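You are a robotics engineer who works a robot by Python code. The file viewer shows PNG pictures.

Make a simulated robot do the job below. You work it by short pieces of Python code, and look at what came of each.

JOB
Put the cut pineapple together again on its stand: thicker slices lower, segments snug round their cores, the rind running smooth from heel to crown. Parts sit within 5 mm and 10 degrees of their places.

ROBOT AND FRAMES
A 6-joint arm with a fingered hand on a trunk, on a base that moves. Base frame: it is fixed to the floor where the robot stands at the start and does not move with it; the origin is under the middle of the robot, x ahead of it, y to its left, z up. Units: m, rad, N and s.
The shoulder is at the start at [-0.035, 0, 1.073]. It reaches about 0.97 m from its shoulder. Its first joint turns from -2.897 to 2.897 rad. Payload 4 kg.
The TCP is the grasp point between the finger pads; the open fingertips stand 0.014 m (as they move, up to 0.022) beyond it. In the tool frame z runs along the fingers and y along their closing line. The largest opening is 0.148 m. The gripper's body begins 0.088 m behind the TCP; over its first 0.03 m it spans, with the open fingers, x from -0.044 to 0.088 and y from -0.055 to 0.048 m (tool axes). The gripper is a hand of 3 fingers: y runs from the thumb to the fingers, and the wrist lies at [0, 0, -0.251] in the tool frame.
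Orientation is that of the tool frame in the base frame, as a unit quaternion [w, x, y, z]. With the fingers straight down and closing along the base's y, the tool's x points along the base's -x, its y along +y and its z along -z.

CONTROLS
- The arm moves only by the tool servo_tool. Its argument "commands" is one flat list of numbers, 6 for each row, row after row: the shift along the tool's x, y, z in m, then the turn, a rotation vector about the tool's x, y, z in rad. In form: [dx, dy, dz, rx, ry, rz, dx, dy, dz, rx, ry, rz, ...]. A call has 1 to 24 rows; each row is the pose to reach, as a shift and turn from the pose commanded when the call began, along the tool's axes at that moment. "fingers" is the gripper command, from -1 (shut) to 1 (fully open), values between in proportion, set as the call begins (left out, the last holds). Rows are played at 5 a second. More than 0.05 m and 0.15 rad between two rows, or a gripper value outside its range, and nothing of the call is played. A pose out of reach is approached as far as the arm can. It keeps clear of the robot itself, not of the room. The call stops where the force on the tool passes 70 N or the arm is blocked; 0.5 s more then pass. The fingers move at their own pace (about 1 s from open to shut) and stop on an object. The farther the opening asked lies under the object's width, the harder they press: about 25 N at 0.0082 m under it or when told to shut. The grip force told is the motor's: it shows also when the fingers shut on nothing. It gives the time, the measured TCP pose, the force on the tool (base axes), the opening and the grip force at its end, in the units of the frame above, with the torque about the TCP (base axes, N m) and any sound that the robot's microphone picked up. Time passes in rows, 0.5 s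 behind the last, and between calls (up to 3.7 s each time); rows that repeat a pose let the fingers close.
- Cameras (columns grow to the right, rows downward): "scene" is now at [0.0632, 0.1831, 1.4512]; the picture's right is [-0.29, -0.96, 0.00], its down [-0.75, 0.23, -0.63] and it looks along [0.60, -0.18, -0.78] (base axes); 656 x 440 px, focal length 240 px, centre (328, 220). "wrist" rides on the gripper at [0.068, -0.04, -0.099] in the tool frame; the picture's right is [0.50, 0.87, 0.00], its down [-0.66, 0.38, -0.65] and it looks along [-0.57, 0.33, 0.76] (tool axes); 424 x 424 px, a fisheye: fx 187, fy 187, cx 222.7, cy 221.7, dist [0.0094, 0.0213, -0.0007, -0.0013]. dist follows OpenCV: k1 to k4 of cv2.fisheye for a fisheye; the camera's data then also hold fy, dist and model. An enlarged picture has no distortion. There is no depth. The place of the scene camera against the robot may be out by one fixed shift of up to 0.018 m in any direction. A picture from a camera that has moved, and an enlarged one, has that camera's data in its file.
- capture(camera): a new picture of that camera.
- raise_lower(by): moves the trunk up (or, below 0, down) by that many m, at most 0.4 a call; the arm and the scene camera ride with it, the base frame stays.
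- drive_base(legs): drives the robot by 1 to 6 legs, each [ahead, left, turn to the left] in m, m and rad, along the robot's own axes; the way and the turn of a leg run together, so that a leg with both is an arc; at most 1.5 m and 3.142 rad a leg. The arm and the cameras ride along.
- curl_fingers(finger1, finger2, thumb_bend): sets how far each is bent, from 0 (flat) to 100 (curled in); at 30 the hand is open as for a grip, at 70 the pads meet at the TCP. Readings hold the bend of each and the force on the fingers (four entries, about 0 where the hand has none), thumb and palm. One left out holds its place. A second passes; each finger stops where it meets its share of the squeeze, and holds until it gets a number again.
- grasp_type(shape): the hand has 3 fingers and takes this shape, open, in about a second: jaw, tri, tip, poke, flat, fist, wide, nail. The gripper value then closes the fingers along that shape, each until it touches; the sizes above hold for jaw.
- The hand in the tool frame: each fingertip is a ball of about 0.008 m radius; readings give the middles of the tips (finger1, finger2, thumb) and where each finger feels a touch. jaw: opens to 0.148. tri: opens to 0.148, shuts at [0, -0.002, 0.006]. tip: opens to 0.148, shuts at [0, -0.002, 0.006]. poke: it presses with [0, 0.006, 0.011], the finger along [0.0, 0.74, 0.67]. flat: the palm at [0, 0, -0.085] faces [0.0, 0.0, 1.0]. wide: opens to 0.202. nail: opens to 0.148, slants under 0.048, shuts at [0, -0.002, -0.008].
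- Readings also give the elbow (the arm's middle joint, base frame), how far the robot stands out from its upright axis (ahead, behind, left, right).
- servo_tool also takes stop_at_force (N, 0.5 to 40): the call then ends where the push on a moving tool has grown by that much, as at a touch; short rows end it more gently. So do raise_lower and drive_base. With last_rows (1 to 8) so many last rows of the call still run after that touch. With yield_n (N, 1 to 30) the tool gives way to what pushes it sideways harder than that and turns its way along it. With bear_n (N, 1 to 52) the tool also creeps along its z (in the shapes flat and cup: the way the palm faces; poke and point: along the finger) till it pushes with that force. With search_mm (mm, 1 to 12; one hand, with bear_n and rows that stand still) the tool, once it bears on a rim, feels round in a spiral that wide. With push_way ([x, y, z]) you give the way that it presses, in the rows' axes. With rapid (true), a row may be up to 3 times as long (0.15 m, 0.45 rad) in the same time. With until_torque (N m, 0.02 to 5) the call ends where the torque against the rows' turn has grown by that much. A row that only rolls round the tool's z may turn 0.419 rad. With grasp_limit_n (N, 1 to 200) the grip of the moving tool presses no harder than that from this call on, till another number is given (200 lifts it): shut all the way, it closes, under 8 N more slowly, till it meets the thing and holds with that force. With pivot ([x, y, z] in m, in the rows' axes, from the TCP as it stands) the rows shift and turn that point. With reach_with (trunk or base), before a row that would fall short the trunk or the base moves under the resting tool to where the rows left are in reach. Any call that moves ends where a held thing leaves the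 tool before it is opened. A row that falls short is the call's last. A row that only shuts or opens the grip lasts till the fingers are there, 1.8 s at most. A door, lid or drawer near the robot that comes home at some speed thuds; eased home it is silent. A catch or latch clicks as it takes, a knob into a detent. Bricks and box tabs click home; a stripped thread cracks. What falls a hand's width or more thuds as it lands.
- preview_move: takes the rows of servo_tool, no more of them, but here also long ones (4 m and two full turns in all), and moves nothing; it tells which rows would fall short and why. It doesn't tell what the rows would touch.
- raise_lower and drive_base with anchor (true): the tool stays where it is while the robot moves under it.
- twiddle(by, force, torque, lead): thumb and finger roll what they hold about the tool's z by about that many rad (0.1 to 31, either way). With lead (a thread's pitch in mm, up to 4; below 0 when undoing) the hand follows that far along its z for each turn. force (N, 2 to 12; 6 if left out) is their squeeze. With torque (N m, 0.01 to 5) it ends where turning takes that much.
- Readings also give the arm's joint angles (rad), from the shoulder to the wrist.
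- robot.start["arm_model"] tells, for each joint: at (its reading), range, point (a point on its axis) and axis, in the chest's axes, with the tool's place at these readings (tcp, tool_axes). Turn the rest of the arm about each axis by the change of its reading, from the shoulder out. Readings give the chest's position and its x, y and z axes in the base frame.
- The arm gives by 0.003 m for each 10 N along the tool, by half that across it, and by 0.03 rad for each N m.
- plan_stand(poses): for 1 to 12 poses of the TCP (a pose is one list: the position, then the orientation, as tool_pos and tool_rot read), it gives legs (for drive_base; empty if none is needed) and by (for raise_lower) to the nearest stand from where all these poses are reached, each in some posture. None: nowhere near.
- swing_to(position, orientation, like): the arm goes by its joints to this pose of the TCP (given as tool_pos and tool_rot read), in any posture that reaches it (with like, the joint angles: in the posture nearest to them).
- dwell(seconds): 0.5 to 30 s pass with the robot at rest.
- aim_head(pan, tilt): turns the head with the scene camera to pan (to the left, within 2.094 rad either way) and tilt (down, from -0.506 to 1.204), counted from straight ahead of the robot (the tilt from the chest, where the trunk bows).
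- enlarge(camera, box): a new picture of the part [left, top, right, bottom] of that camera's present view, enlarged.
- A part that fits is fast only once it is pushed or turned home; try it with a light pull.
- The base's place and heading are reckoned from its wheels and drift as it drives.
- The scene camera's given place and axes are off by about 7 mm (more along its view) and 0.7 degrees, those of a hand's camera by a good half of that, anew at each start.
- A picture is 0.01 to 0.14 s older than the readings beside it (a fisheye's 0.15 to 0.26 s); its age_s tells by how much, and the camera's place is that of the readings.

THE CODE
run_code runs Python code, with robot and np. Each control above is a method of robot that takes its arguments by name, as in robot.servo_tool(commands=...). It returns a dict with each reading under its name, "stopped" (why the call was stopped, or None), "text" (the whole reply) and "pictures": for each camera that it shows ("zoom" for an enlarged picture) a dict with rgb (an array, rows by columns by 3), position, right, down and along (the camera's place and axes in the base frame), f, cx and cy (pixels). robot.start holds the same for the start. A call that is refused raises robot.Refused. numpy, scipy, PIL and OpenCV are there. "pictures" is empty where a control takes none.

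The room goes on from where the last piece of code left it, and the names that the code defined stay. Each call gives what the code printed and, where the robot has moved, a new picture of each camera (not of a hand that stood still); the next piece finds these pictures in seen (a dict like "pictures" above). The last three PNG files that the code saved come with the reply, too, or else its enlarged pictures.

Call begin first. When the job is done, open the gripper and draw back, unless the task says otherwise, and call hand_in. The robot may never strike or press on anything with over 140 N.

Request:
begin()

```text
The code runs in /workdir/runs/start0.
time_s: 0.0
tool_pos: [0.2994, -0.1732, 1.0543]
tool_rot: [-0.001, 0.001, 1.0, 0.0]
wrist_force: [0.1, -0.2, 0.5]
ft_torque: [0.01, 0.0, -0.03]
width: 0.1479
gripper_force: 0.1
shape: jaw
bend: [30.0, 30.0, 30.0]
finger forces: [0.0, 0.0, 0.0, 0.1, 0.0, 0.1]
fingertips: [[0.0717, 0.0409, 0.0061], [-0.0716, 0.0413, 0.0065], [-0.0003, -0.082, 0.0062]]
joint angles: [0.538, -0.096, 0.0, 2.04, 0.099, 1.052, -2.152]
elbow: [0.0314, 0.0007, 1.4413]
trunk travel left (down, up): [-0.225, 0.092]
robot x, y, heading: [0.0012, 0.0014, -0.001]
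stands out: [0.382, 0.302, 0.352, 0.264]
chest position: [-0.0639, 0.0, 1.0782]
chest axes: [[0.9857, 0.0, -0.1686], [0.0, 1.0, 0.0], [0.1686, 0.0, 0.9857]]
head pan, tilt: [-0.297, 0.894]
at 0 s; pictures: scene, wrist
```

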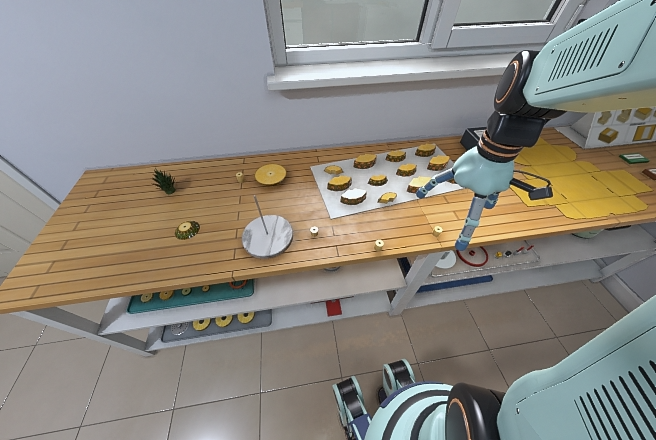

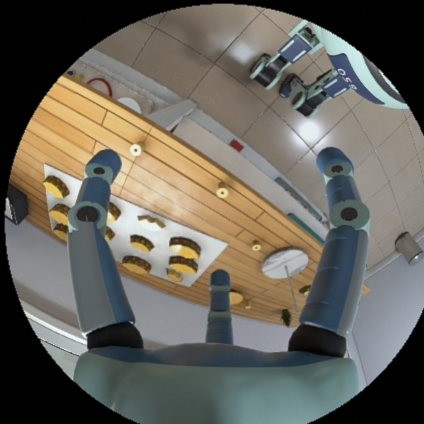

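```python
import json
print(robot.start.keys())
print(robot.start['text'] if 'text' in robot.start else '')
print(robot.start['arm_model'])
for k,v in robot.start['pictures'].items():
    print(k,{a:b for a,b in v.items() if a!='rgb'})
from PIL import Image
r=robot.enlarge(camera='scene',box=[140,150,320,270])
Image.fromarray(r['pictures']['zoom']['rgb']).save('a.png')
print({a:b for a,b in r['pictures']['zoom'].items() if a!='rgb'}, r['pictures']['zoom']['rgb'].shape)
r=robot.enlarge(camera='scene',box=[300,135,480,255])
Image.fromarray(r['pictures']['zoom']['rgb']).save('b.png')
```

```text
dict_keys(['stopped', 'text', 'time_s', 'tool_pos', 'tool_rot', 'wrist_force', 'ft_torque', 'width', 'gripper_force', 'shape', 'bend', 'finger forces', 'fingertips', 'joint angles', 'elbow', 'trunk travel left (down, up)', 'robot x, y, heading', 'stands out', 'chest position', 'chest axes', 'head pan, tilt', 'pictures', 'arm_model'])
time_s: 0.0
tool_pos: [0.2994, -0.1732, 1.0543]
tool_rot: [-0.001, 0.001, 1.0, 0.0]
wrist_force: [0.1, -0.2, 0.5]
ft_torque: [0.01, 0.0, -0.03]
width: 0.1479
gripper_force: 0.1
shape: jaw
bend: [30.0, 30.0, 30.0]
finger forces: [0.0, 0.0, 0.0, 0.1, 0.0, 0.1]
fingertips: [[0.0717, 0.0409, 0.0061], [-0.0716, 0.0413, 0.0065], [-0.0003, -0.082, 0.0062]]
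joint angles: [0.538, -0.096, 0.0, 2.04, 0.099, 1.052, -2.152]
elbow: [0.0314, 0.0007, 1.4413]
trunk travel left (down, up): [-0.225, 0.092]
robot x, y, heading: [0.0012, 0.0014, -0.001]
stands out: [0.382, 0.302, 0.352, 0.264]
chest position: [-0.0639, 0.0, 1.0782]
chest axes: [[0.9857, 0.0, -0.1686], [0.0, 1.0, 0.0], [0.1686, 0.0, 0.9857]]
head pan, tilt: [-0.297, 0.894]
{'at': [0.53809, -0.09564, 0.0, 2.04029, 0.09966, 1.05331, -2.15199], 'range': [[-2.86234, 2.86234], [-1.46608, 2.05949], [0.0, 0.0], [0.03491, 2.56563], [-2.86234, 2.86234], [-2.00713, 2.00713], [-3.00197, 3.00197]], 'point': [[0.03, 0.0, -0.1675], [0.03, 0.0, 0.0], [0.0208, 0.0055, 0.1118], [0.0318, -0.0011, 0.3763], [0.1321, -0.0609, 0.3713], [0.32, -0.1731, 0.2855], [0.3318, -0.1731, 0.2165]], 'axis': [[0.0, 0.0, -1.0], [0.5125, 0.8587, 0.0], [0.0, 0.0, 0.0], [0.5125, 0.8587, 0.0], [0.7994, -0.4771, -0.3651], [0.5412, 0.8358, 0.0926], [0.1687, 0.0, -0.9857]], 'slides': [False, False, False, False, False, False, False], 'tcp': [0.3623, -0.1731, 0.0384], 'tool_axes': [[-0.9857, 0.0, -0.1687], [0.0, 1.0, 0.0], [0.1687, 0.0, -0.9857]]}
scene {'position': array([0.0632, 0.1831, 1.4512]), 'right': array([-0.2924, -0.9563,  0.    ]), 'down': array([-0.7452,  0.2279, -0.6266]), 'along': array([ 0.5992, -0.1832, -0.7793]), 'f': 240.3, 'cx': 328.0, 'cy': 220.0, 'age_s': 0.033}
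wrist {'position': array([ 0.2305, -0.2137,  1.1544]), 'right': array([-0.5002,  0.8659, -0.0013]), 'down': array([0.6559, 0.3799, 0.6523]), 'along': array([ 0.5653,  0.3254, -0.758 ]), 'f': 187.0, 'cx': 222.7, 'cy': 221.7, 'fy': 187.0, 'dist': array([ 0.0094,  0.0213, -0.0007, -0.0013]), 'model': 'fisheye', 'age_s': 0.247}
{'position': array([0.0632, 0.1831, 1.4512]), 'right': array([-0.2924, -0.9563,  0.    ]), 'down': array([-0.7452,  0.2279, -0.6266]), 'along': array([ 0.5992, -0.1832, -0.7793]), 'f': 875.7, 'cx': 685.2, 'cy': 256.4, 'age_s': 0.033} (440, 656, 3)
at 0 s; pictures: a.png, b.png
```

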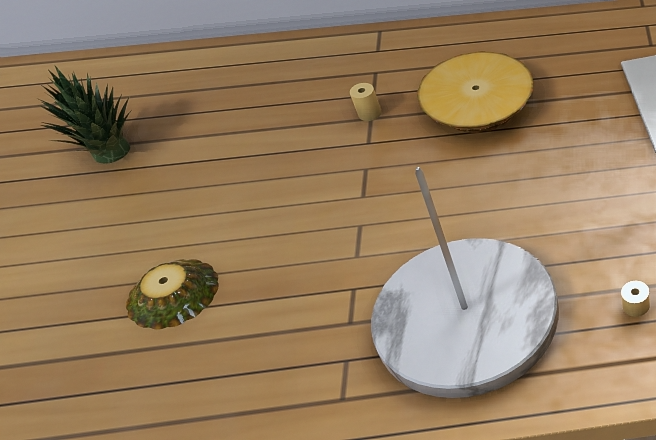

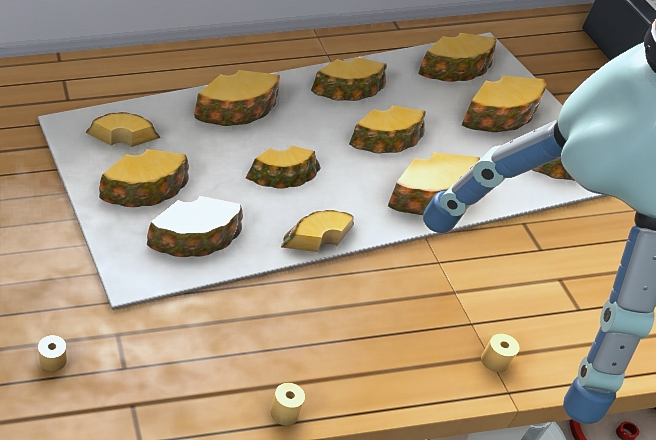

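```python
def zoom(box,name,cam='scene'):
    r=robot.enlarge(camera=cam,box=list(map(int,box)))
    p=r['pictures']['zoom']; Image.fromarray(p['rgb']).save(name); return p
z1=zoom([220,152,310,212],'a.png')
z2=zoom([135,160,255,245],'b.png')
z3=zoom([305,150,400,220],'c.png')
```

```text
at 0 s; pictures: a.png, b.png, c.png
```

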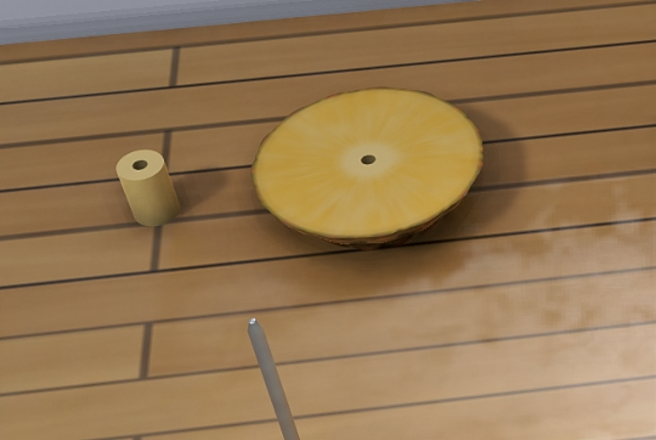

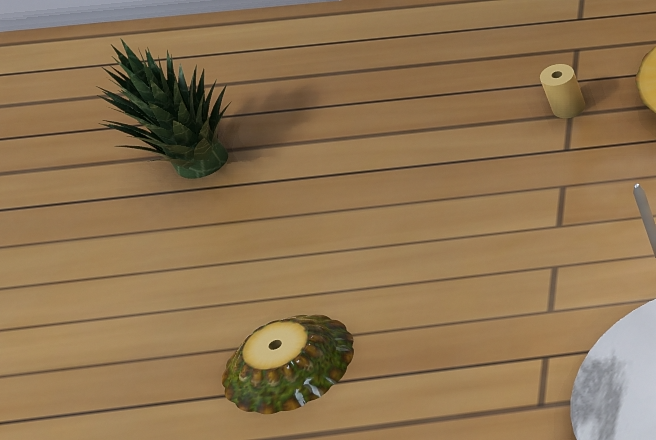

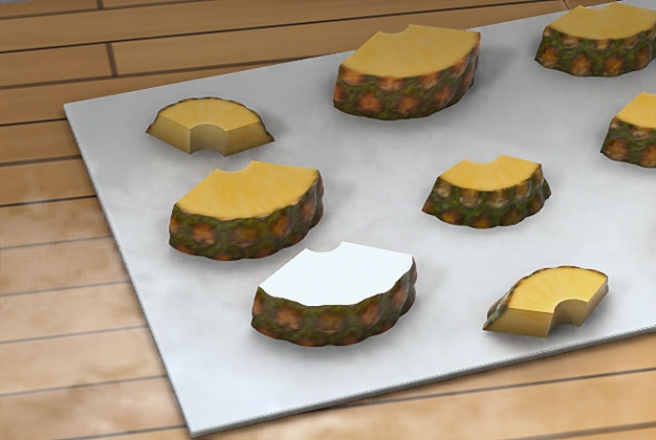

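```python
lib = r'''
import numpy as np, cv2, pickle, time
from PIL import Image, ImageDraw
from scipy.spatial.transform import Rotation as Rot
def q2R(q): return Rot.from_quat([q[1],q[2],q[3],q[0]]).as_matrix()
def R2q(R):
    x,y,z,w=Rot.from_matrix(R).as_quat(); return [w,x,y,z]
def camR(p): return np.array([p['right'],p['down'],p['along']]).T
def ray(p,u,v):
    if p.get('model')=='fisheye':
        x=(u-p['cx'])/p['f']; y=(v-p['cy'])/p['fy']; td=np.hypot(x,y); th=td; k=p['dist']
        for i in range(20):
            f=th*(1+k[0]*th**2+k[1]*th**4+k[2]*th**6+k[3]*th**8)-td
            df=1+3*k[0]*th**2+5*k[1]*th**4+7*k[2]*th**6+9*k[3]*th**8
            th-=f/df
        d=np.array([np.sin(th)*x/max(td,1e-9),np.sin(th)*y/max(td,1e-9),np.cos(th)])
    else:
        d=np.array([(u-p['cx'])/p['f'],(v-p['cy'])/p.get('fy',p['f']),1.]); d/=np.linalg.norm(d)
    d=camR(p)@d
    return d/np.linalg.norm(d)
def proj(p,X):
    X=np.asarray(X,float); c=(X-p['position'])@camR(p)
    if p.get('model')=='fisheye':
        r=np.hypot(c[...,0],c[...,1]); th=np.arctan2(r,c[...,2]); k=p['dist']
        td=th*(1+k[0]*th**2+k[1]*th**4+k[2]*th**6+k[3]*th**8)
        return np.stack([p['cx']+p['f']*td*c[...,0]/np.maximum(r,1e-9),p['cy']+p['fy']*td*c[...,1]/np.maximum(r,1e-9)],-1)
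    return np.stack([p['cx']+p['f']*c[...,0]/c[...,2],p['cy']+p.get('fy',p['f'])*c[...,1]/c[...,2]],-1)
def onz(p,u,v,z):
    d=ray(p,u,v); return p['position']+d*(z-p['position'][2])/d[2]
def tri(obs):
    A=np.zeros((3,3)); b=np.zeros(3)
    for p,u,v in obs:
        d=ray(p,u,v); M=np.eye(3)-np.outer(d,d); A+=M; b+=M@p['position']
    X=np.linalg.solve(A,b)
    res=[np.linalg.norm(np.cross(X-p['position'],ray(p,u,v))) for p,u,v in obs]
    return X,np.array(res)
def ortho(p,cx,cy,z,w,h,res=0.0005):
    # top view: image up = +x, image right = -y
    nu=int(w/res); nv=int(h/res)
    U,V=np.meshgrid(np.arange(nu),np.arange(nv))
    X=np.stack([cx-(V-nv/2)*res, cy-(U-nu/2)*res, np.full(U.shape,z)],-1)
    uv=proj(p,X).astype(np.float32)
    return cv2.remap(p['rgb'],uv[...,0],uv[...,1],cv2.INTER_CUBIC)
def save(img,name,scale=1):
    im=Image.fromarray(np.ascontiguousarray(img))
    if scale!=1: im=im.resize((int(im.width*scale),int(im.height*scale)),Image.BICUBIC)
    im.save(name)
'''
open('lib.py','w').write(lib); exec(lib)
np.set_printoptions(precision=4,suppress=True,linewidth=150)
S=robot.start['pictures']['scene']; W=robot.start['pictures']['wrist']
for a,b in [((379.3,242.8),(224,191)),((437.7,229.5),(136,149)),((314.3,229.7),(257,247))]:
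    print(tri([(S,*a),(W,*b)]))
print(onz(S,267,236,0.8))
```

```text
(array([ 0.4226, -0.1019,  0.7961]), array([0.0041, 0.0041]))
(array([ 0.4189, -0.3168,  0.7925]), array([0.0015, 0.0015]))
(array([0.5443, 0.0848, 0.7857]), array([0.0028, 0.0028]))
[0.558  0.2424 0.8   ]
at 0 s; pictures: none, as the robot has not moved
```

```python
for n,(u,v) in dict(edgeL=(0,309),edgeM=(330,264),edgeR=(640,220),backL=(87,170),backR=(460,138),stand=(267,236),heel=(270,178),cap=(187,231),crown=(170,191),core4=(240,181),b1=(311,167),b2=(331,219),b3=(435,144)).items():
    print(n,onz(S,u,v,0.765))
for n,(u,v) in dict(w1=(345,380),w2=(398,363)).items(): print(n,onz(S,u,v,0.1))
o=ortho(S,0.6,0.0,0.765,1.8,0.9,0.0015); save(o,'a.png')
r=robot.capture(camera='wrist'); print(r.keys())
```

```text
edgeL [0.5533 1.0017 0.765 ]
edgeM [0.4165 0.0684 0.765 ]
edgeR [ 0.2565 -1.0715  0.765 ]
backL [1.1709 0.9534 0.765 ]
backR [ 0.904 -0.771  0.765]
stand [0.5846 0.2456 0.765 ]
heel [0.8828 0.1911 0.765 ]
cap [0.6888 0.5129 0.765 ]
crown [0.9227 0.5908 0.765 ]
core4 [0.9009 0.3148 0.765 ]
b1 [0.9026 0.0056 0.765 ]
b2 [0.5921 0.0099 0.765 ]
b3 [ 0.8953 -0.6211  0.765 ]
w1 [0.1562 0.0712 0.1   ]
w2 [ 0.146  -0.1994  0.1   ]
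dict_keys(['stopped', 'text', 'taken', 'pictures'])
at 0 s; pictures: a.png
```

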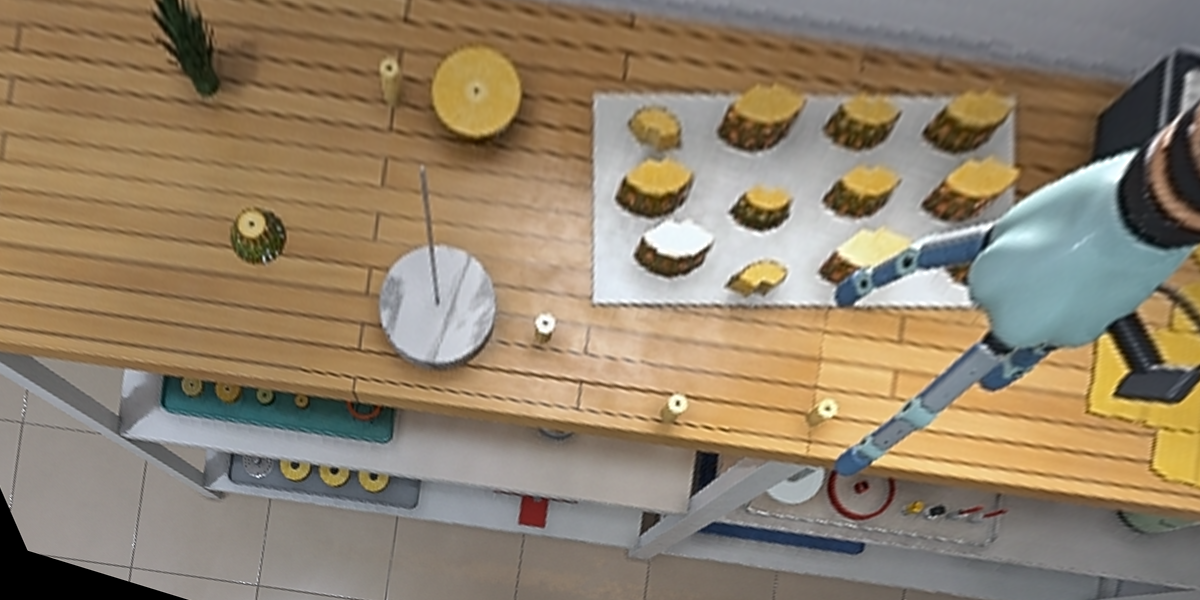

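```python
r=robot.aim_head(pan=-0.3,tilt=1.2)
print(r['text'])
down=[0,0,1,0]
for P in [[0.585,0.245,0.85],[0.88,0.19,0.8],[0.92,0.59,0.8],[0.86,-0.53,0.79],[0.42,-0.1,0.78]]:
    print(P,robot.plan_stand(poses=[P+down])['text'])
print(robot.plan_stand(poses=[[0.585,0.245,0.85]+down,[0.86,-0.53,0.79]+down])['text'])
print(robot.plan_stand(poses=[[0.585,0.245,0.85]+down,[0.86,-0.1,0.79]+down,[0.88,0.19,0.8]+down])['text'])
```

```text
time_s: 1.2
tool_pos: [0.2994, -0.1732, 1.0543]
tool_rot: [-0.001, 0.001, 1.0, 0.0]
wrist_force: [0.3, 0.6, 0.2]
ft_torque: [0.01, -0.02, -0.01]
width: 0.1479
gripper_force: 0.2
shape: jaw
bend: [30.0, 30.0, 30.0]
finger forces: [0.0, 0.0, 0.0, 0.1, 0.0, 0.1]
fingertips: [[0.0717, 0.0409, 0.0061], [-0.0716, 0.0413, 0.0065], [-0.0003, -0.082, 0.0062]]
joint angles: [0.538, -0.096, 0.0, 2.04, 0.099, 1.052, -2.152]
elbow: [0.0314, 0.0007, 1.4413]
trunk travel left (down, up): [-0.225, 0.092]
robot x, y, heading: [0.0012, 0.0014, -0.001]
stands out: [0.382, 0.302, 0.345, 0.264]
chest position: [-0.0639, 0.0, 1.0782]
chest axes: [[0.9857, 0.0, -0.1686], [0.0, 1.0, 0.0], [0.1686, 0.0, 0.9857]]
head pan, tilt: [-0.3, 1.201]
[0.585, 0.245, 0.85] legs: [[0.075, 0.075, 0.0]]
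by: 0.0
[0.88, 0.19, 0.8] legs: None
by: None
[0.92, 0.59, 0.8] legs: None
by: None
[0.86, -0.53, 0.79] legs: None
by: None
[0.42, -0.1, 0.78] legs: []
by: 0.0
legs: None
by: None
legs: None
by: None
at 1 s; pictures: scene, wrist
```

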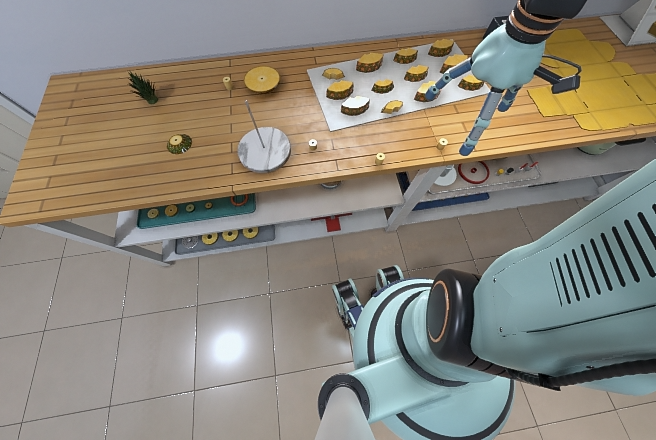

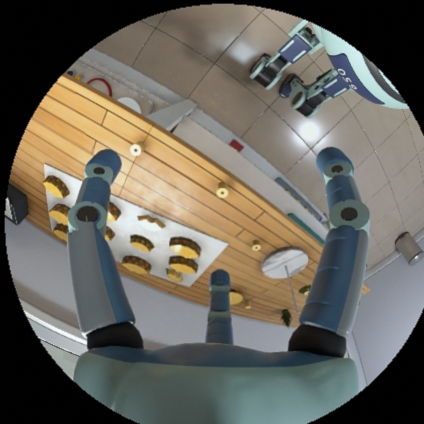

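```python
for x in [0.6,0.65,0.7,0.75,0.8,0.85]:
    print(x,robot.plan_stand(poses=[[x,0.0,0.78]+down])['text'].replace('\n',' '))
def brief(r):
    return {k:r[k] for k in ['stopped','tool_pos','chest position','chest axes','trunk travel left (down, up)','robot x, y, heading','stands out','joint angles']}
r=robot.raise_lower(by=-0.1); print(brief(r))
r=robot.raise_lower(by=0.19); print(brief(r))
r=robot.raise_lower(by=-0.09); print(brief(r))
```

```text
0.6 legs: [[0.075, 0.0, 0.0]] by: 0.0
0.65 legs: [[0.15, 0.075, 0.0]] by: 0.0
0.7 legs: [[0.15, 0.075, 0.0]] by: 0.0
0.75 legs: [[0.15, 0.075, 0.0]] by: 0.0
0.8 legs: [[0.15, 0.075, 0.0], [0.0, 0.0, 0.524]] by: 0.0
0.85 legs: None by: None
{'stopped': None, 'tool_pos': [0.2993, -0.1739, 0.9555], 'chest position': [-0.0641, -0.0002, 0.9816], 'chest axes': [[0.9786, 0.0, -0.2055], [0.0, 1.0, 0.0001], [0.2055, -0.0001, 0.9786]], 'trunk travel left (down, up)': [-0.125, 0.192], 'robot x, y, heading': [0.0012, 0.0014, -0.001], 'stands out': [0.382, 0.317, 0.345, 0.264], 'joint angles': [0.553, -0.124, 0.0, 2.042, 0.126, 1.051, -2.176]}
{'stopped': None, 'tool_pos': [0.2958, -0.1738, 1.1434], 'chest position': [-0.0411, 0.0006, 1.1676], 'chest axes': [[0.9975, 0.0, -0.0706], [0.0, 1.0, -0.0001], [0.0706, 0.0001, 0.9975]], 'trunk travel left (down, up)': [-0.315, 0.002], 'robot x, y, heading': [0.001, 0.0014, -0.001], 'stands out': [0.379, 0.26, 0.345, 0.264], 'joint angles': [0.543, -0.068, 0.0, 2.122, 0.045, 1.025, -2.135]}
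{'stopped': None, 'tool_pos': [0.3002, -0.1733, 1.0548], 'chest position': [-0.0641, -0.0014, 1.0772], 'chest axes': [[0.9856, 0.0, -0.1691], [0.0, 1.0, 0.0001], [0.1691, -0.0001, 0.9856]], 'trunk travel left (down, up)': [-0.225, 0.092], 'robot x, y, heading': [0.0013, 0.0014, -0.001], 'stands out': [0.382, 0.302, 0.345, 0.264], 'joint angles': [0.538, -0.096, 0.0, 2.039, 0.098, 1.054, -2.15]}
at 8 s; pictures: scene, wrist
```

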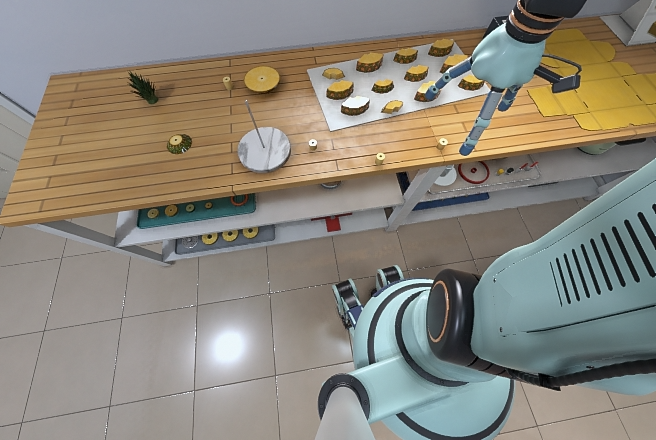

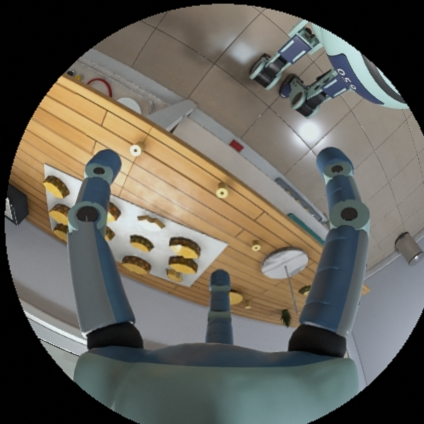

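```python
lib2 = r'''
from scipy.spatial.transform import Slerp
from scipy.optimize import least_squares
LAST={}
def upd(r):
    if 'tool_pos' in r:
        LAST.clear(); LAST.update({k:v for k,v in r.items() if k!='pictures'})
    return r
def cur(): return np.array(LAST['tool_pos']), q2R(LAST['tool_rot'])
def Rz(a): return Rot.from_rotvec([0,0,a]).as_matrix()
def Rax(ax,a):
    ax=np.array(ax,float); return Rot.from_rotvec(ax/np.linalg.norm(ax)*a).as_matrix()
RD=np.diag([-1.,1,-1])
def Rdown(yaw): return Rz(yaw)@RD
def st(r=None):
    r=r or LAST
    print('stop:',r['stopped'],'pos',r['tool_pos'],'q',r['tool_rot'],'F',r['wrist_force'],'T',r['ft_torque'],'w',r['width'],'g',r['gripper_force'],'ff',r['finger forces'],'J',r['joint angles'],'base',r['robot x, y, heading'])
def interp(p0,R0,p1,R1,step,astep):
    rv=Rot.from_matrix(R0.T@R1).as_rotvec()
    n=max(1,int(np.ceil(max(np.linalg.norm(p1-p0)/step,np.linalg.norm(rv)/astep)-1e-9)))
    return [(p0+(p1-p0)*i/n, R0@Rot.from_rotvec(rv*i/n).as_matrix()) for i in range(1,n+1)]
def rows_of(poses,p0,R0):
    out=[]
    for p,R in poses:
        out+=list(R0.T@(p-p0))+list(Rot.from_matrix(R0.T@R).as_rotvec())
    return [float(x) for x in out]
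def move(p=None,R=None,step=0.03,astep=0.12,hold=0,**kw):
    p0,R0=cur()
    p=p0 if p is None else np.array(p,float); R=R0 if R is None else R
    poses=interp(p0,R0,p,R,step,astep)+[(p,R)]*hold
    r=None
    while poses:
        ch=poses[:24]; poses=poses[24:]
        r=upd(robot.servo_tool(commands=rows_of(ch,p0,R0),**kw))
        if r['stopped']: print('STOPPED:',r['stopped']); break
        p0,R0=ch[-1]
    return r
def goto(p,R=None,tol=0.0007,**kw):
    R=cur()[1] if R is None else R
    r=move(p,R,**kw)
    for i in range(2):
        if r['stopped']: break
        p0,R0=cur(); e=np.linalg.norm(p0-p); a=np.linalg.norm(Rot.from_matrix(R0.T@R).as_rotvec())
        if e<tol and a<0.005: break
        if e>0.015: print('far off',e); break
        r=move(p,R,**kw)
    return r
AM=robot.start['arm_model']
def fk(q,chest=None):
    R=np.eye(3); t=np.zeros(3); pts=[]
    for i in range(7):
        a=np.array(AM['axis'][i]); pt=np.array(AM['point'][i])
        pts.append(R@pt+t)
        if np.linalg.norm(a)<0.5: continue
        Ri=Rax(a,q[i]-AM['at'][i])
        t=R@(pt-Ri@pt)+t; R=R@Ri
    p=R@np.array(AM['tcp'])+t; Rt=R@np.array(AM['tool_axes']).T
    cp,cR=chest if chest else (np.array(LAST['chest position']),np.array(LAST['chest axes']).T)
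    return cp+cR@p,cR@Rt,[cp+cR@x for x in pts]
IDX=[0,1,3,4,5,6]
def ik(p,R,q0=None,chest=None):
    q0=np.array(LAST['joint angles'] if q0 is None else q0,float)
    lo=np.array([AM['range'][i][0] for i in IDX]); hi=np.array([AM['range'][i][1] for i in IDX])
    def f(x):
        q=np.zeros(7); q[IDX]=x; pp,RR,_=fk(q,chest)
        return np.r_[pp-p,0.3*Rot.from_matrix(RR.T@R).as_rotvec()]
    s=least_squares(f,np.clip(q0[IDX],lo+1e-3,hi-1e-3),bounds=(lo,hi))
    q=np.zeros(7); q[IDX]=s.x
    return q,np.linalg.norm(s.fun)
def cap(cam): 
    return robot.capture(camera=cam)['pictures'][cam]
def zoom(box,name=None,cam='scene'):
    r=robot.enlarge(camera=cam,box=list(map(int,box)))
    p=r['pictures']['zoom']
    if name: Image.fromarray(p['rgb']).save(name)
    return p
'''
open('lib2.py','w').write(lib2); exec(lib2)
upd(robot.dwell(seconds=0.5))
p,R,pts=fk(LAST['joint angles']); print(p,R,pts,cur())
# side view pose: tool right of the robot, yawed so that camera looks at +y
for yaw in np.radians([0,30,60,90]):
    R=Rdown(yaw); print(yaw, R@np.array([-0.57,0.33,0.76]), ik(np.array([0.15,-0.5,1.0]),R))
```

```text
[ 0.2988 -0.1746  1.0542] [[-1.      0.001  -0.0007]
 [ 0.001   1.     -0.0011]
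 [ 0.0007 -0.0011 -1.    ]] [array([-0.0633, -0.0013,  0.907 ]), array([-0.035 , -0.0013,  1.0721]), array([-0.0253,  0.0042,  1.1839]), array([ 0.0301, -0.0023,  1.4428]), array([ 0.1281, -0.0621,  1.421 ]), array([ 0.2989, -0.1743,  1.3049]), array([ 0.2989, -0.1744,  1.2349])] (array([ 0.2995, -0.1729,  1.0544]), array([[-1.   ,  0.002, -0.002],
       [ 0.002,  1.   ,  0.   ],
       [ 0.002, -0.   , -1.   ]]))
0.0 [ 0.57  0.33 -0.76] (array([ 1.2744,  0.4389,  0.    ,  1.5803,  0.1839,  1.0797, -2.9287]), np.float64(2.963586782879227e-12))
0.5235987755982988 [ 0.3286  0.5708 -0.76  ] (array([ 1.1168,  0.4029,  0.    ,  1.6385, -0.0551,  1.0009, -3.002 ]), np.float64(0.08555105925687631))
1.0471975511965976 [-0.0008  0.6586 -0.76  ] (array([ 0.9857,  0.2902,  0.    ,  1.9956, -0.4845,  0.586 , -3.002 ]), np.float64(0.16377304435058782))
1.5707963267948966 [-0.33  0.57 -0.76] (array([ 1.3123,  0.4315,  0.    ,  1.6118, -2.8623, -1.0565, -1.4457]), np.float64(0.024165234910763063))
at 8 s; pictures: scene, wrist
```

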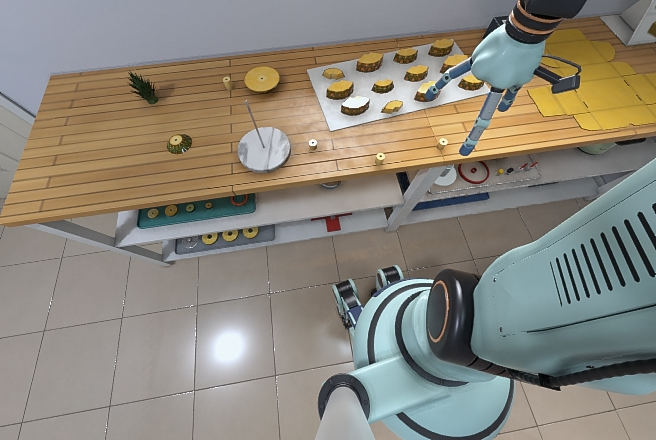

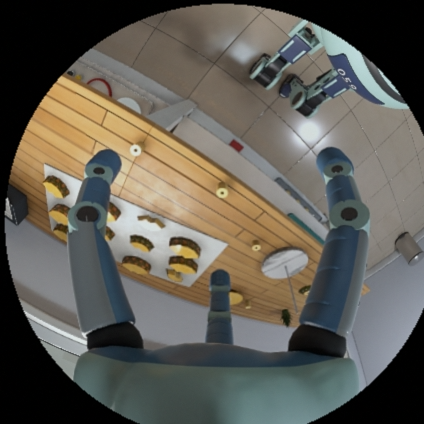

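```python
R=Rax([1,0,0],0.5)@Rdown(-0.3)
print(R[:,2], ik(np.array([0.2,-0.5,1.0]),R))
r=move([0.2,-0.5,1.0],R); st()
w=cap('wrist'); save(w['rgb'],'a.png',2)
```

```text
[ 0.      0.4794 -0.8776] (array([ 1.2484,  0.8501,  0.    ,  0.9256,  0.3045,  1.7961, -2.5594]), np.float64(4.2545964590505755e-09))
stop: None pos [0.2015, -0.5004, 1.0029] q [-0.038, 0.145, 0.958, 0.246] F [-0.8, 0.7, -0.5] T [0.02, 0.02, 0.0] w 0.1479 g 0.1 ff [0.0, 0.0, 0.0, 0.0, 0.0, 0.0] J [1.248, 0.857, 0.0, 0.908, 0.304, 1.808, -2.557] base [0.0012, 0.0013, -0.001]
at 11 s; pictures: scene, wrist, a.png
```

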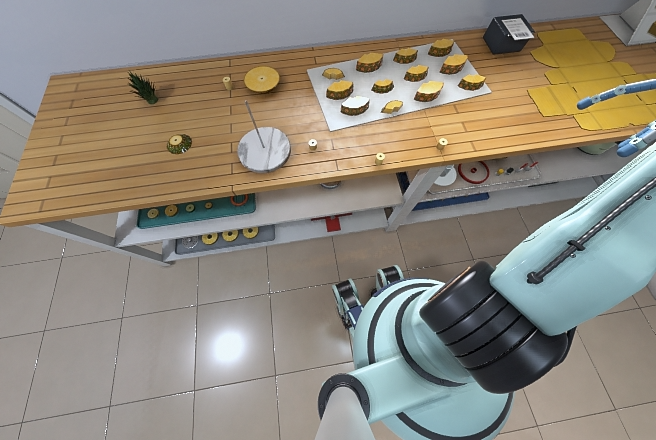

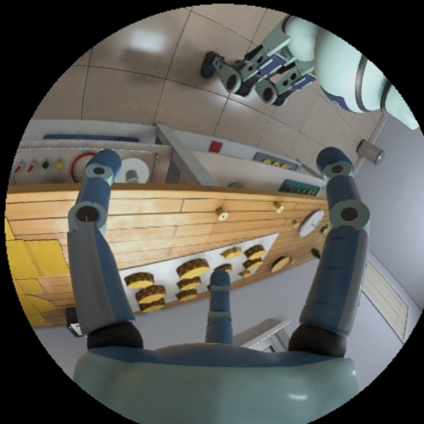

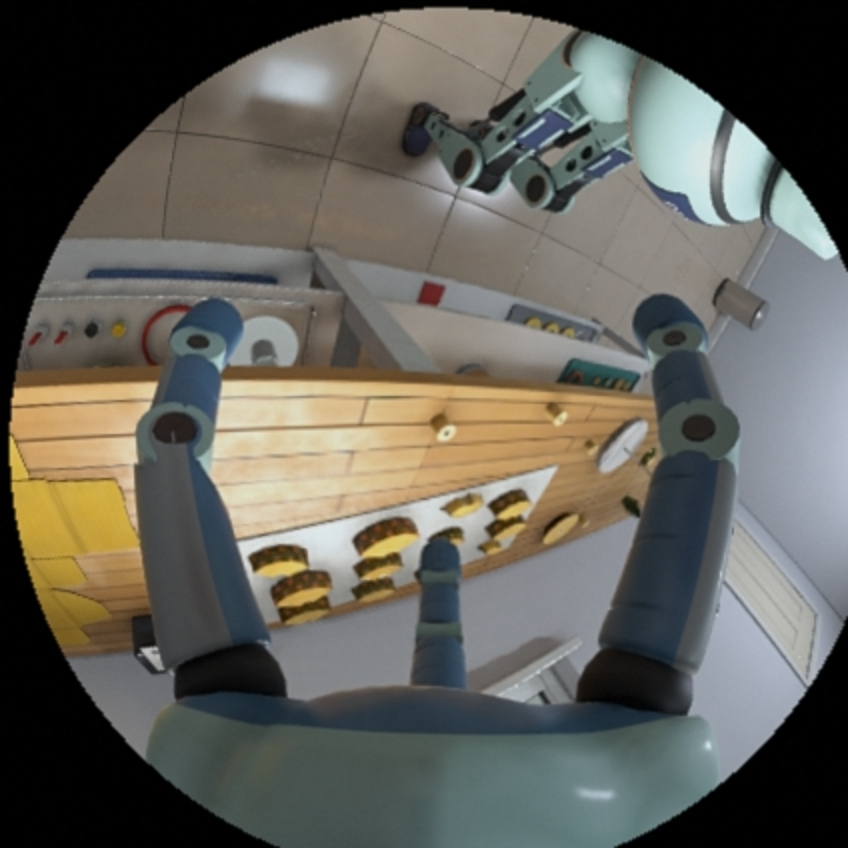

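```python
def ony(p,u,v,y):
    d=ray(p,u,v); return p['position']+d*(y-p['position'][1])/d[1]
for n,(u,v,y) in dict(b1=(700,222,0),b2=(665,205,0),b3=(640,175,0),b4=(745,222,0),b5=(765,218,0),knee=(478,192,-0.09),knee2=(548,212,0.09),foot=(410,152,-0.1)).items():
    print(n,ony(w,u/2,v/2,y))
S2=seen['scene']
print('knee',tri([(S2,392,267),(w,490/2,190/2)]))
print('table leg foot',onz(S2,390,231,0),onz(w,312/2,248/2,0))
print('shelf', tri([(S2,334,231),(w,430/2,283/2)]))
print('upper shelf corner', tri([(S2,401,206),(w,345/2,297/2)]))
print('board corner',tri([(S2,331.5,130.5),(w,557/2,466/2)]))
a=zoom([300,35,500,135],'b.png')
a=zoom([400,35,500,105],'c.png')
```

```text
b1 [0.0594 0.     0.8074]
b2 [0.0552 0.     0.7409]
b3 [0.0204 0.     0.6763]
b4 [0.0321 0.     0.8712]
b5 [0.0148 0.     0.8953]
knee [ 0.1434 -0.09    0.3733]
knee2 [0.1439 0.09   0.4052]
foot [ 0.0761 -0.1     0.0032]
knee (array([ 0.1294, -0.1107,  0.4421]), array([0.0025, 0.0025]))
table leg foot [ 0.3789 -0.3215  0.    ] [ 0.3832 -0.3418  0.    ]
shelf (array([0.4619, 0.0219, 0.0723]), array([0.0017, 0.0017]))
upper shelf corner (array([ 0.4195, -0.32  ,  0.302 ]), array([0.0041, 0.0041]))
board corner (array([0.5924, 0.0057, 0.7673]), array([0., 0.]))
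at 11 s; pictures: b.png, c.png
```

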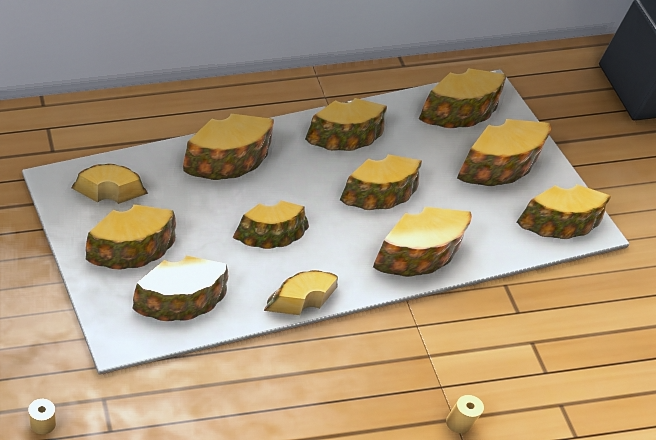

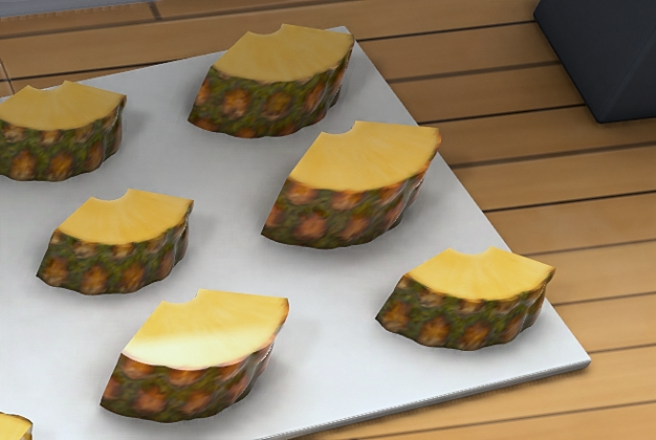

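```python
r=move([0.3,-0.25,1.08],Rdown(-0.9)); st()
r=upd(robot.drive_base(legs=[[0,0,-0.143],[0.17,0.0,0]])); st(); print(r['stands out'],r['time_s'])
r=upd(robot.aim_head(pan=0.0,tilt=1.0))
```

```text
stop: None pos [0.3001, -0.2498, 1.0781] q [0.003, 0.433, 0.901, -0.001] F [-0.2, 0.2, -0.1] T [0.01, 0.01, -0.03] w 0.1479 g 0.1 ff [0.1, 0.0, 0.0, 0.0, 0.0, 0.1] J [0.716, 0.0, 0.0, 1.871, 0.12, 1.14, -1.431] base [0.0012, 0.0014, -0.001]
stop: stopped in leg 2: the robot was blocked (the scanner: something stands in the base's way); the commanded pose is now the measured one pos [0.4154, -0.3111, 1.0784] q [0.004, 0.496, 0.869, -0.001] F [0.3, 0.2, 0.2] T [0.05, -0.01, -0.02] w 0.1479 g 0.0 ff [0.0, 0.1, 0.1, 0.0, 0.0, 0.0] J [0.717, 0.0, 0.0, 1.871, 0.124, 1.14, -1.436] base [0.1538, -0.0204, -0.14]
[0.388, 0.302, 0.345, 0.313] 19.8
at 21 s; pictures: scene, wrist
```

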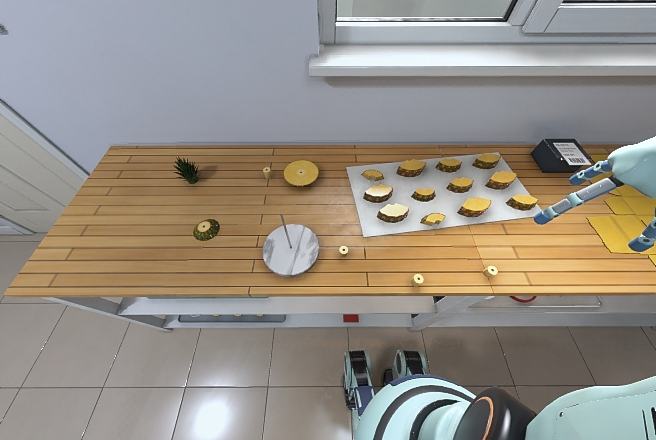

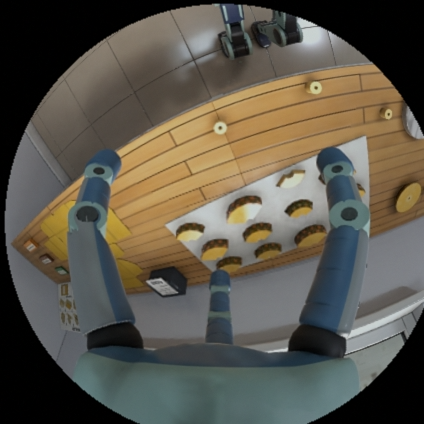

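```python
S3=seen['scene']
z=zoom([245,200,350,285],'a.png')
print(z['rgb'].shape)
zw=zoom([100,70,340,310],'b.png','wrist'); print({a:b for a,b in zw.items() if a!='rgb'},zw['rgb'].shape)
b=onz(S3,290,247,0.78); print(b)
d=ray(S3,282,215); t=np.dot(b[:2]-S3['position'][:2],d[:2])/np.dot(d[:2],d[:2]); print(S3['position']+t*d)
```

```text
(440, 656, 3)
{'position': array([ 0.3467, -0.274 ,  1.1765]), 'right': array([0.4923, 0.8704, 0.0014]), 'down': array([ 0.6541, -0.371 ,  0.6592]), 'along': array([ 0.5743, -0.3236, -0.752 ]), 'f': 217.0, 'cx': 218.5, 'cy': 282.2, 'age_s': 0.244} (424, 424, 3)
[0.5829 0.2451 0.78  ]
[0.5836 0.2416 0.9533]
at 21 s; pictures: a.png, b.png
```

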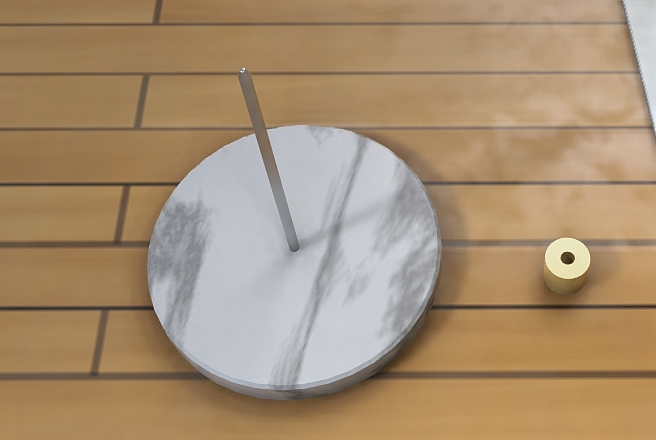

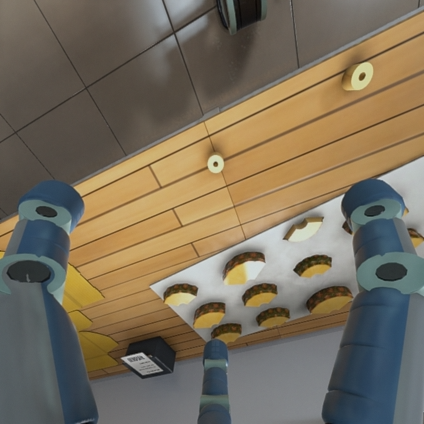

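```python
lib3=r'''
def wz(w,X,half=18,cam='wrist'):
    u,v=proj(w,X)
    H,Wd=w['rgb'].shape[:2]
    if cam=='wrist':
        if np.hypot(u-222,v-222)>205-half*0.5 or not(half<=u<=Wd-half and half<=v<=H-half): return None
        return zoom([round(u-half),round(v-half),round(u-half)+2*half,round(v-half)+2*half],None,cam)
    hx=int(half*1.5)
    u=min(max(u,hx),Wd-hx); v=min(max(v,half),H-half)
    return zoom([round(u-hx),round(v-half),round(u-hx)+2*hx,round(v-half)+2*half],None,cam)
def sheet(imgs,name,cols=4,size=None,labels=None):
    if size: imgs=[cv2.resize(i,(size,int(size*i.shape[0]/i.shape[1])),interpolation=cv2.INTER_AREA) for i in imgs]
    h=max(i.shape[0] for i in imgs); w=max(i.shape[1] for i in imgs)
    rows=(len(imgs)+cols-1)//cols
    o=np.zeros((rows*h,cols*w,3),np.uint8)
    for k,i in enumerate(imgs):
        i=np.ascontiguousarray(i).copy()
        cv2.putText(i,str(labels[k] if labels else k),(4,18),0,0.6,(255,0,0),2)
        o[(k//cols)*h:(k//cols)*h+i.shape[0],(k%cols)*w:(k%cols)*w+i.shape[1]]=i
    save(o,name)
'''
open('lib3.py','w').write(lib3); exec(lib3)
LM=dict(A=np.array([0.544,0.085,0.788]),B=np.array([0.422,-0.102,0.794]),C=np.array([0.419,-0.317,0.792]),T=np.array([0.583,0.243,0.953]))
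views=[]
def calview(p,R,names):
    q,e=ik(np.array(p),R); 
    if e>1e-3: print('no ik',p); return
    r=goto(np.array(p),R); robot.dwell(seconds=0.5)
    w=cap('wrist')
    for n in names:
        z=wz(w,LM[n],30)
        if z is not None: views.append((n,z,cur()))
calview([0.46,-0.05,0.95],Rdown(-0.9),'ABC')
calview([0.44,-0.08,0.86],Rdown(-0.9),'AB')
calview([0.46,-0.06,0.87],Rdown(0.3),'ABT')
calview([0.52,0.05,0.86],Rdown(0.3),'AB')
sheet([v[1]['rgb'] for v in views],'a.png',4,300,[str(i)+v[0] for i,v in enumerate(views)])
```

```text
at 35 s; pictures: scene, wrist, a.png
```

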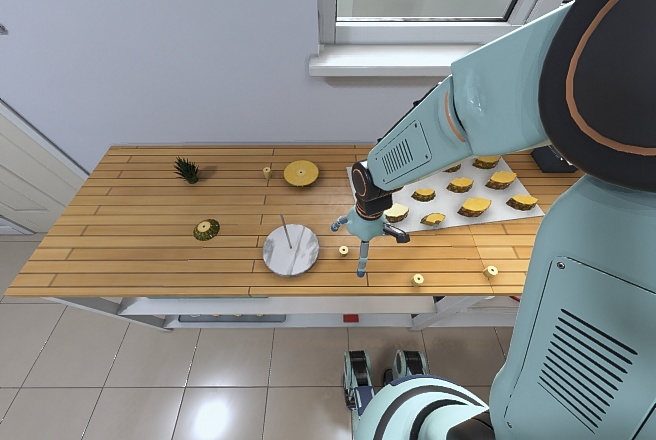

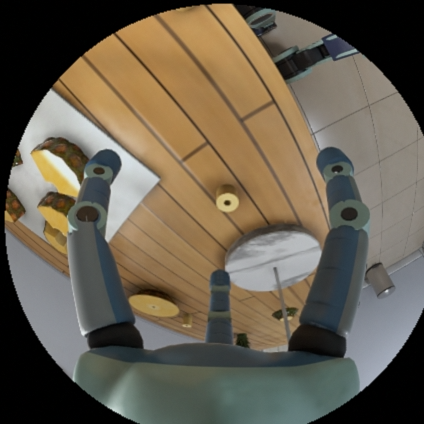

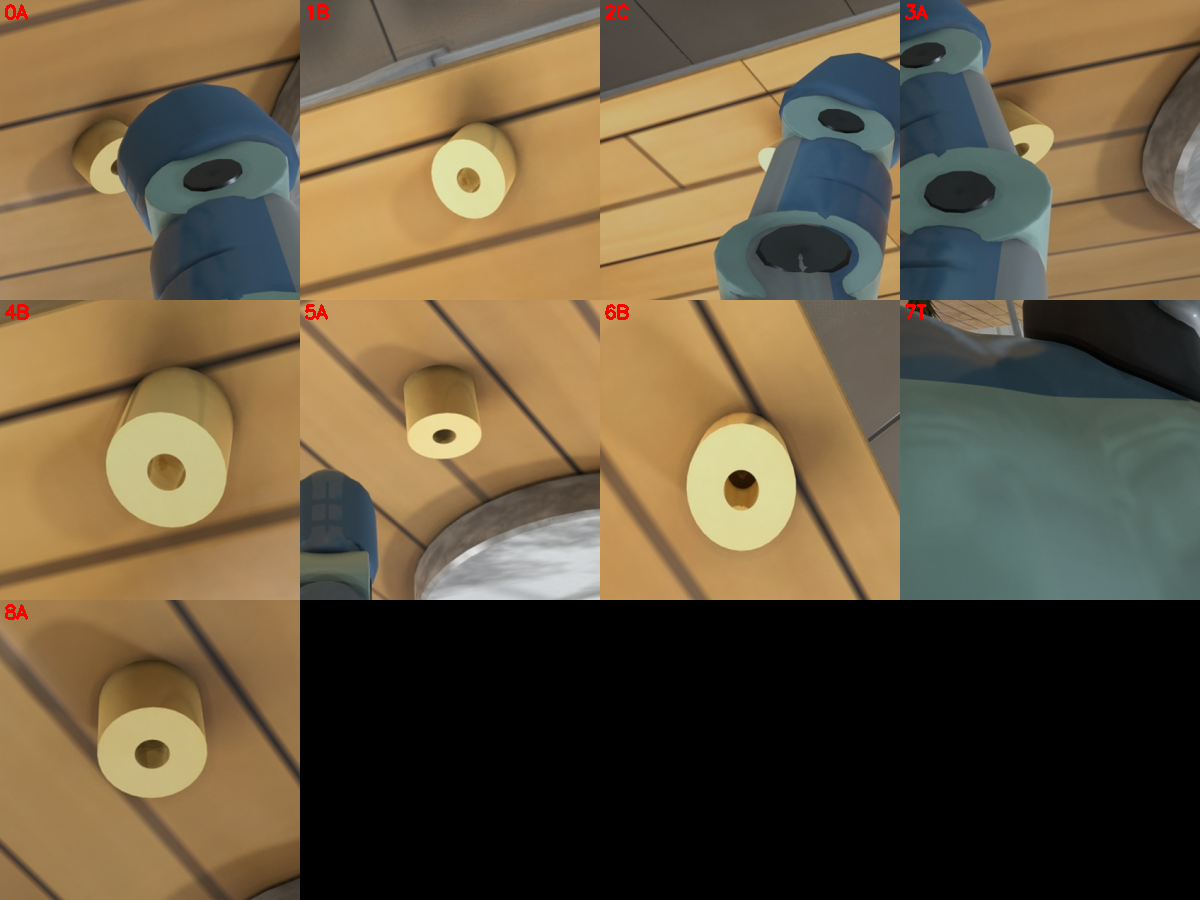

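```python
n0=len(views)
calview([0.53,0.06,0.83],Rdown(-0.5),'A')
calview([0.52,0.06,0.86],Rdown(-1.6),'A')
calview([0.50,0.0,0.90],Rdown(-2.6),'AB')
calview([0.53,0.05,0.85],Rdown(-3.3),'AB')
calview([0.44,-0.08,0.84],Rdown(-3.3),'AB')
calview([0.46,-0.08,0.86],Rax([0,1,0],0.35)@Rdown(-2.2),'AB')
calview([0.50,0.05,0.86],Rax([1,0,0],0.5)@Rdown(-1.6),'AT')
calview([0.53,0.07,0.84],Rax([0,1,0],-0.5)@Rdown(-1.0),'A')
calview([0.52,0.10,0.96],Rax([1,0,0],0.6)@Rdown(-0.3),'AT')
calview([0.50,-0.03,1.0],Rdown(-0.9),'ABCT')
sheet([v[1]['rgb'] for v in views[n0:]],'a.png',5,260,[str(i+n0)+v[0] for i,v in enumerate(views[n0:])])
```

```text
at 71 s; pictures: scene, wrist, a.png
```

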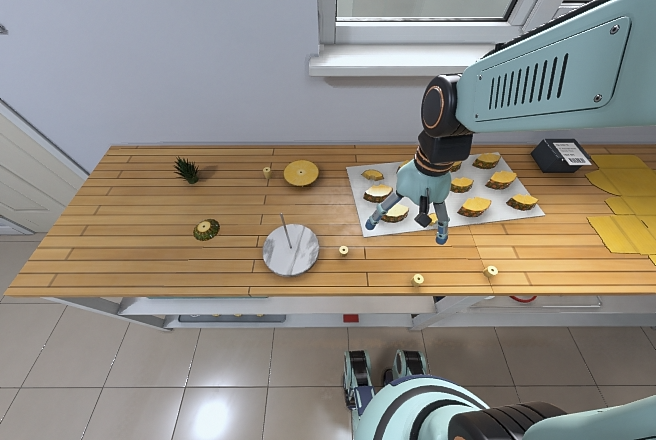

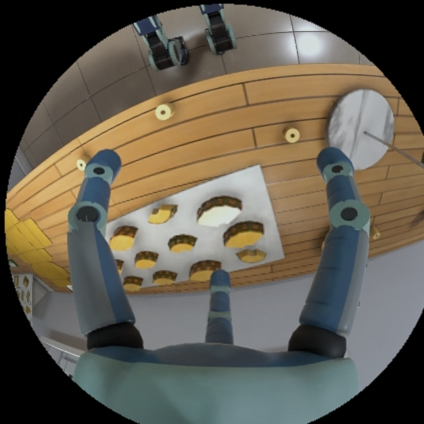

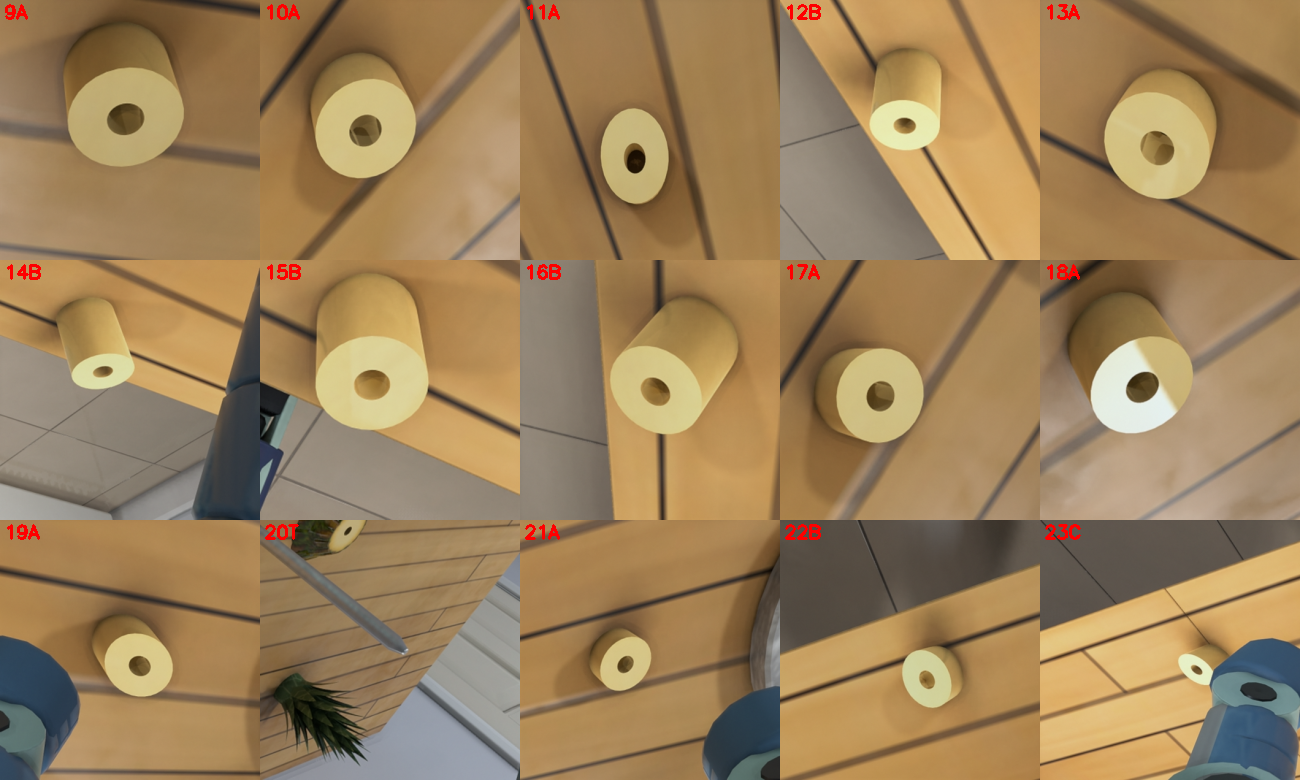

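```python
seed={1:(469-300,180),4:(166,472-300),5:(444-300,436-300),6:(741-600,490-300),8:(152,754-600)}
seed={k:np.array(v)*424/300 for k,v in seed.items()}
s2={9:(125,119),10:(365,130),11:(635,158),12:(904,125),13:(1157,148),14:(103,371),15:(372,384),16:(655,391),17:(880,396),18:(1142,387),19:(139,665),21:(625,664),22:(927,680),23:(1197,670)}
for k,v in s2.items(): seed[k]=np.array([v[0]%260,v[1]%260])*424/260
from scipy import ndimage as ndi
def holefit(img,s,rmax=45):
    g=cv2.GaussianBlur(img[...,1].astype(np.float32),(0,0),0.8)
    c=np.array(s,float)
    for it in range(2):
        pts=[]
        rs=np.arange(0,rmax,0.25)
        for a in np.linspace(0,2*np.pi,48,endpoint=False):
            pr=ndi.map_coordinates(g,[c[1]+rs*np.sin(a),c[0]+rs*np.cos(a)],order=1)
            mx=pr.max(); i=np.argmax(pr>mx-12); 
            gr=np.gradient(pr); lo=max(0,i-16); j=lo+np.argmax(gr[lo:i+2])
            pts.append(c+rs[j]*np.array([np.cos(a),np.sin(a)]))
        e=cv2.fitEllipse(np.array(pts,np.float32)); c=np.array(e[0])
    return c,e
obs=[]; ims=[]
for k,s in seed.items():
    c,e=holefit(views[k][1]['rgb'],s); 
    if k in (18,23): c=s
    obs.append((views[k][0],views[k][1],c,k))
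    im=views[k][1]['rgb'].copy(); cv2.ellipse(im,e,(255,0,0),1); x,y=c.astype(int); ims.append(im[max(0,y-60):y+60,max(0,x-60):x+60])
sheet(ims,'a.png',7,None,list(seed))
def corr(p,x):
    R=camR(p); q=dict(p); R2=R@Rot.from_rotvec(x[3:6]).as_matrix()
    q['position']=p['position']+R@x[:3]; q['right'],q['down'],q['along']=R2.T
    return q
def resid(x):
    L=dict(A=x[6:9],B=x[9:12]); out=[]
    for n,p,c,k in obs:
        if n not in L: continue
        q=corr(p,x); d=ray(q,*c); v=L[n]-q['position']; e=v-d*np.dot(v,d); out+=list(e*1000)
    return np.array(out)
x0=np.r_[np.zeros(6),LM['A'],LM['B']]
s=least_squares(resid,x0,x_scale=0.001); print(s.x); print(np.linalg.norm(s.fun.reshape(-1,3),axis=1)); print(np.sqrt(np.diag(np.linalg.inv(s.jac.T@s.jac)))*s.fun.std()*1.3)
```

```text
[ 0.0012 -0.0018  0.0002  0.0067  0.0066  0.0063  0.5418  0.0873  0.7815  0.4237 -0.0991  0.7896]
[0.8468 0.1205 0.4266 0.2191 0.4075 0.7642 0.3968 0.0308 0.533  0.6291 0.4787 0.8538 0.2931 0.1177 1.4807 0.8517 0.3714 0.736 ]
[0.0005 0.0006 0.0005 0.002  0.0022 0.0017 0.0002 0.0002 0.0009 0.0003 0.0003 0.0008]
at 71 s; pictures: a.png
```

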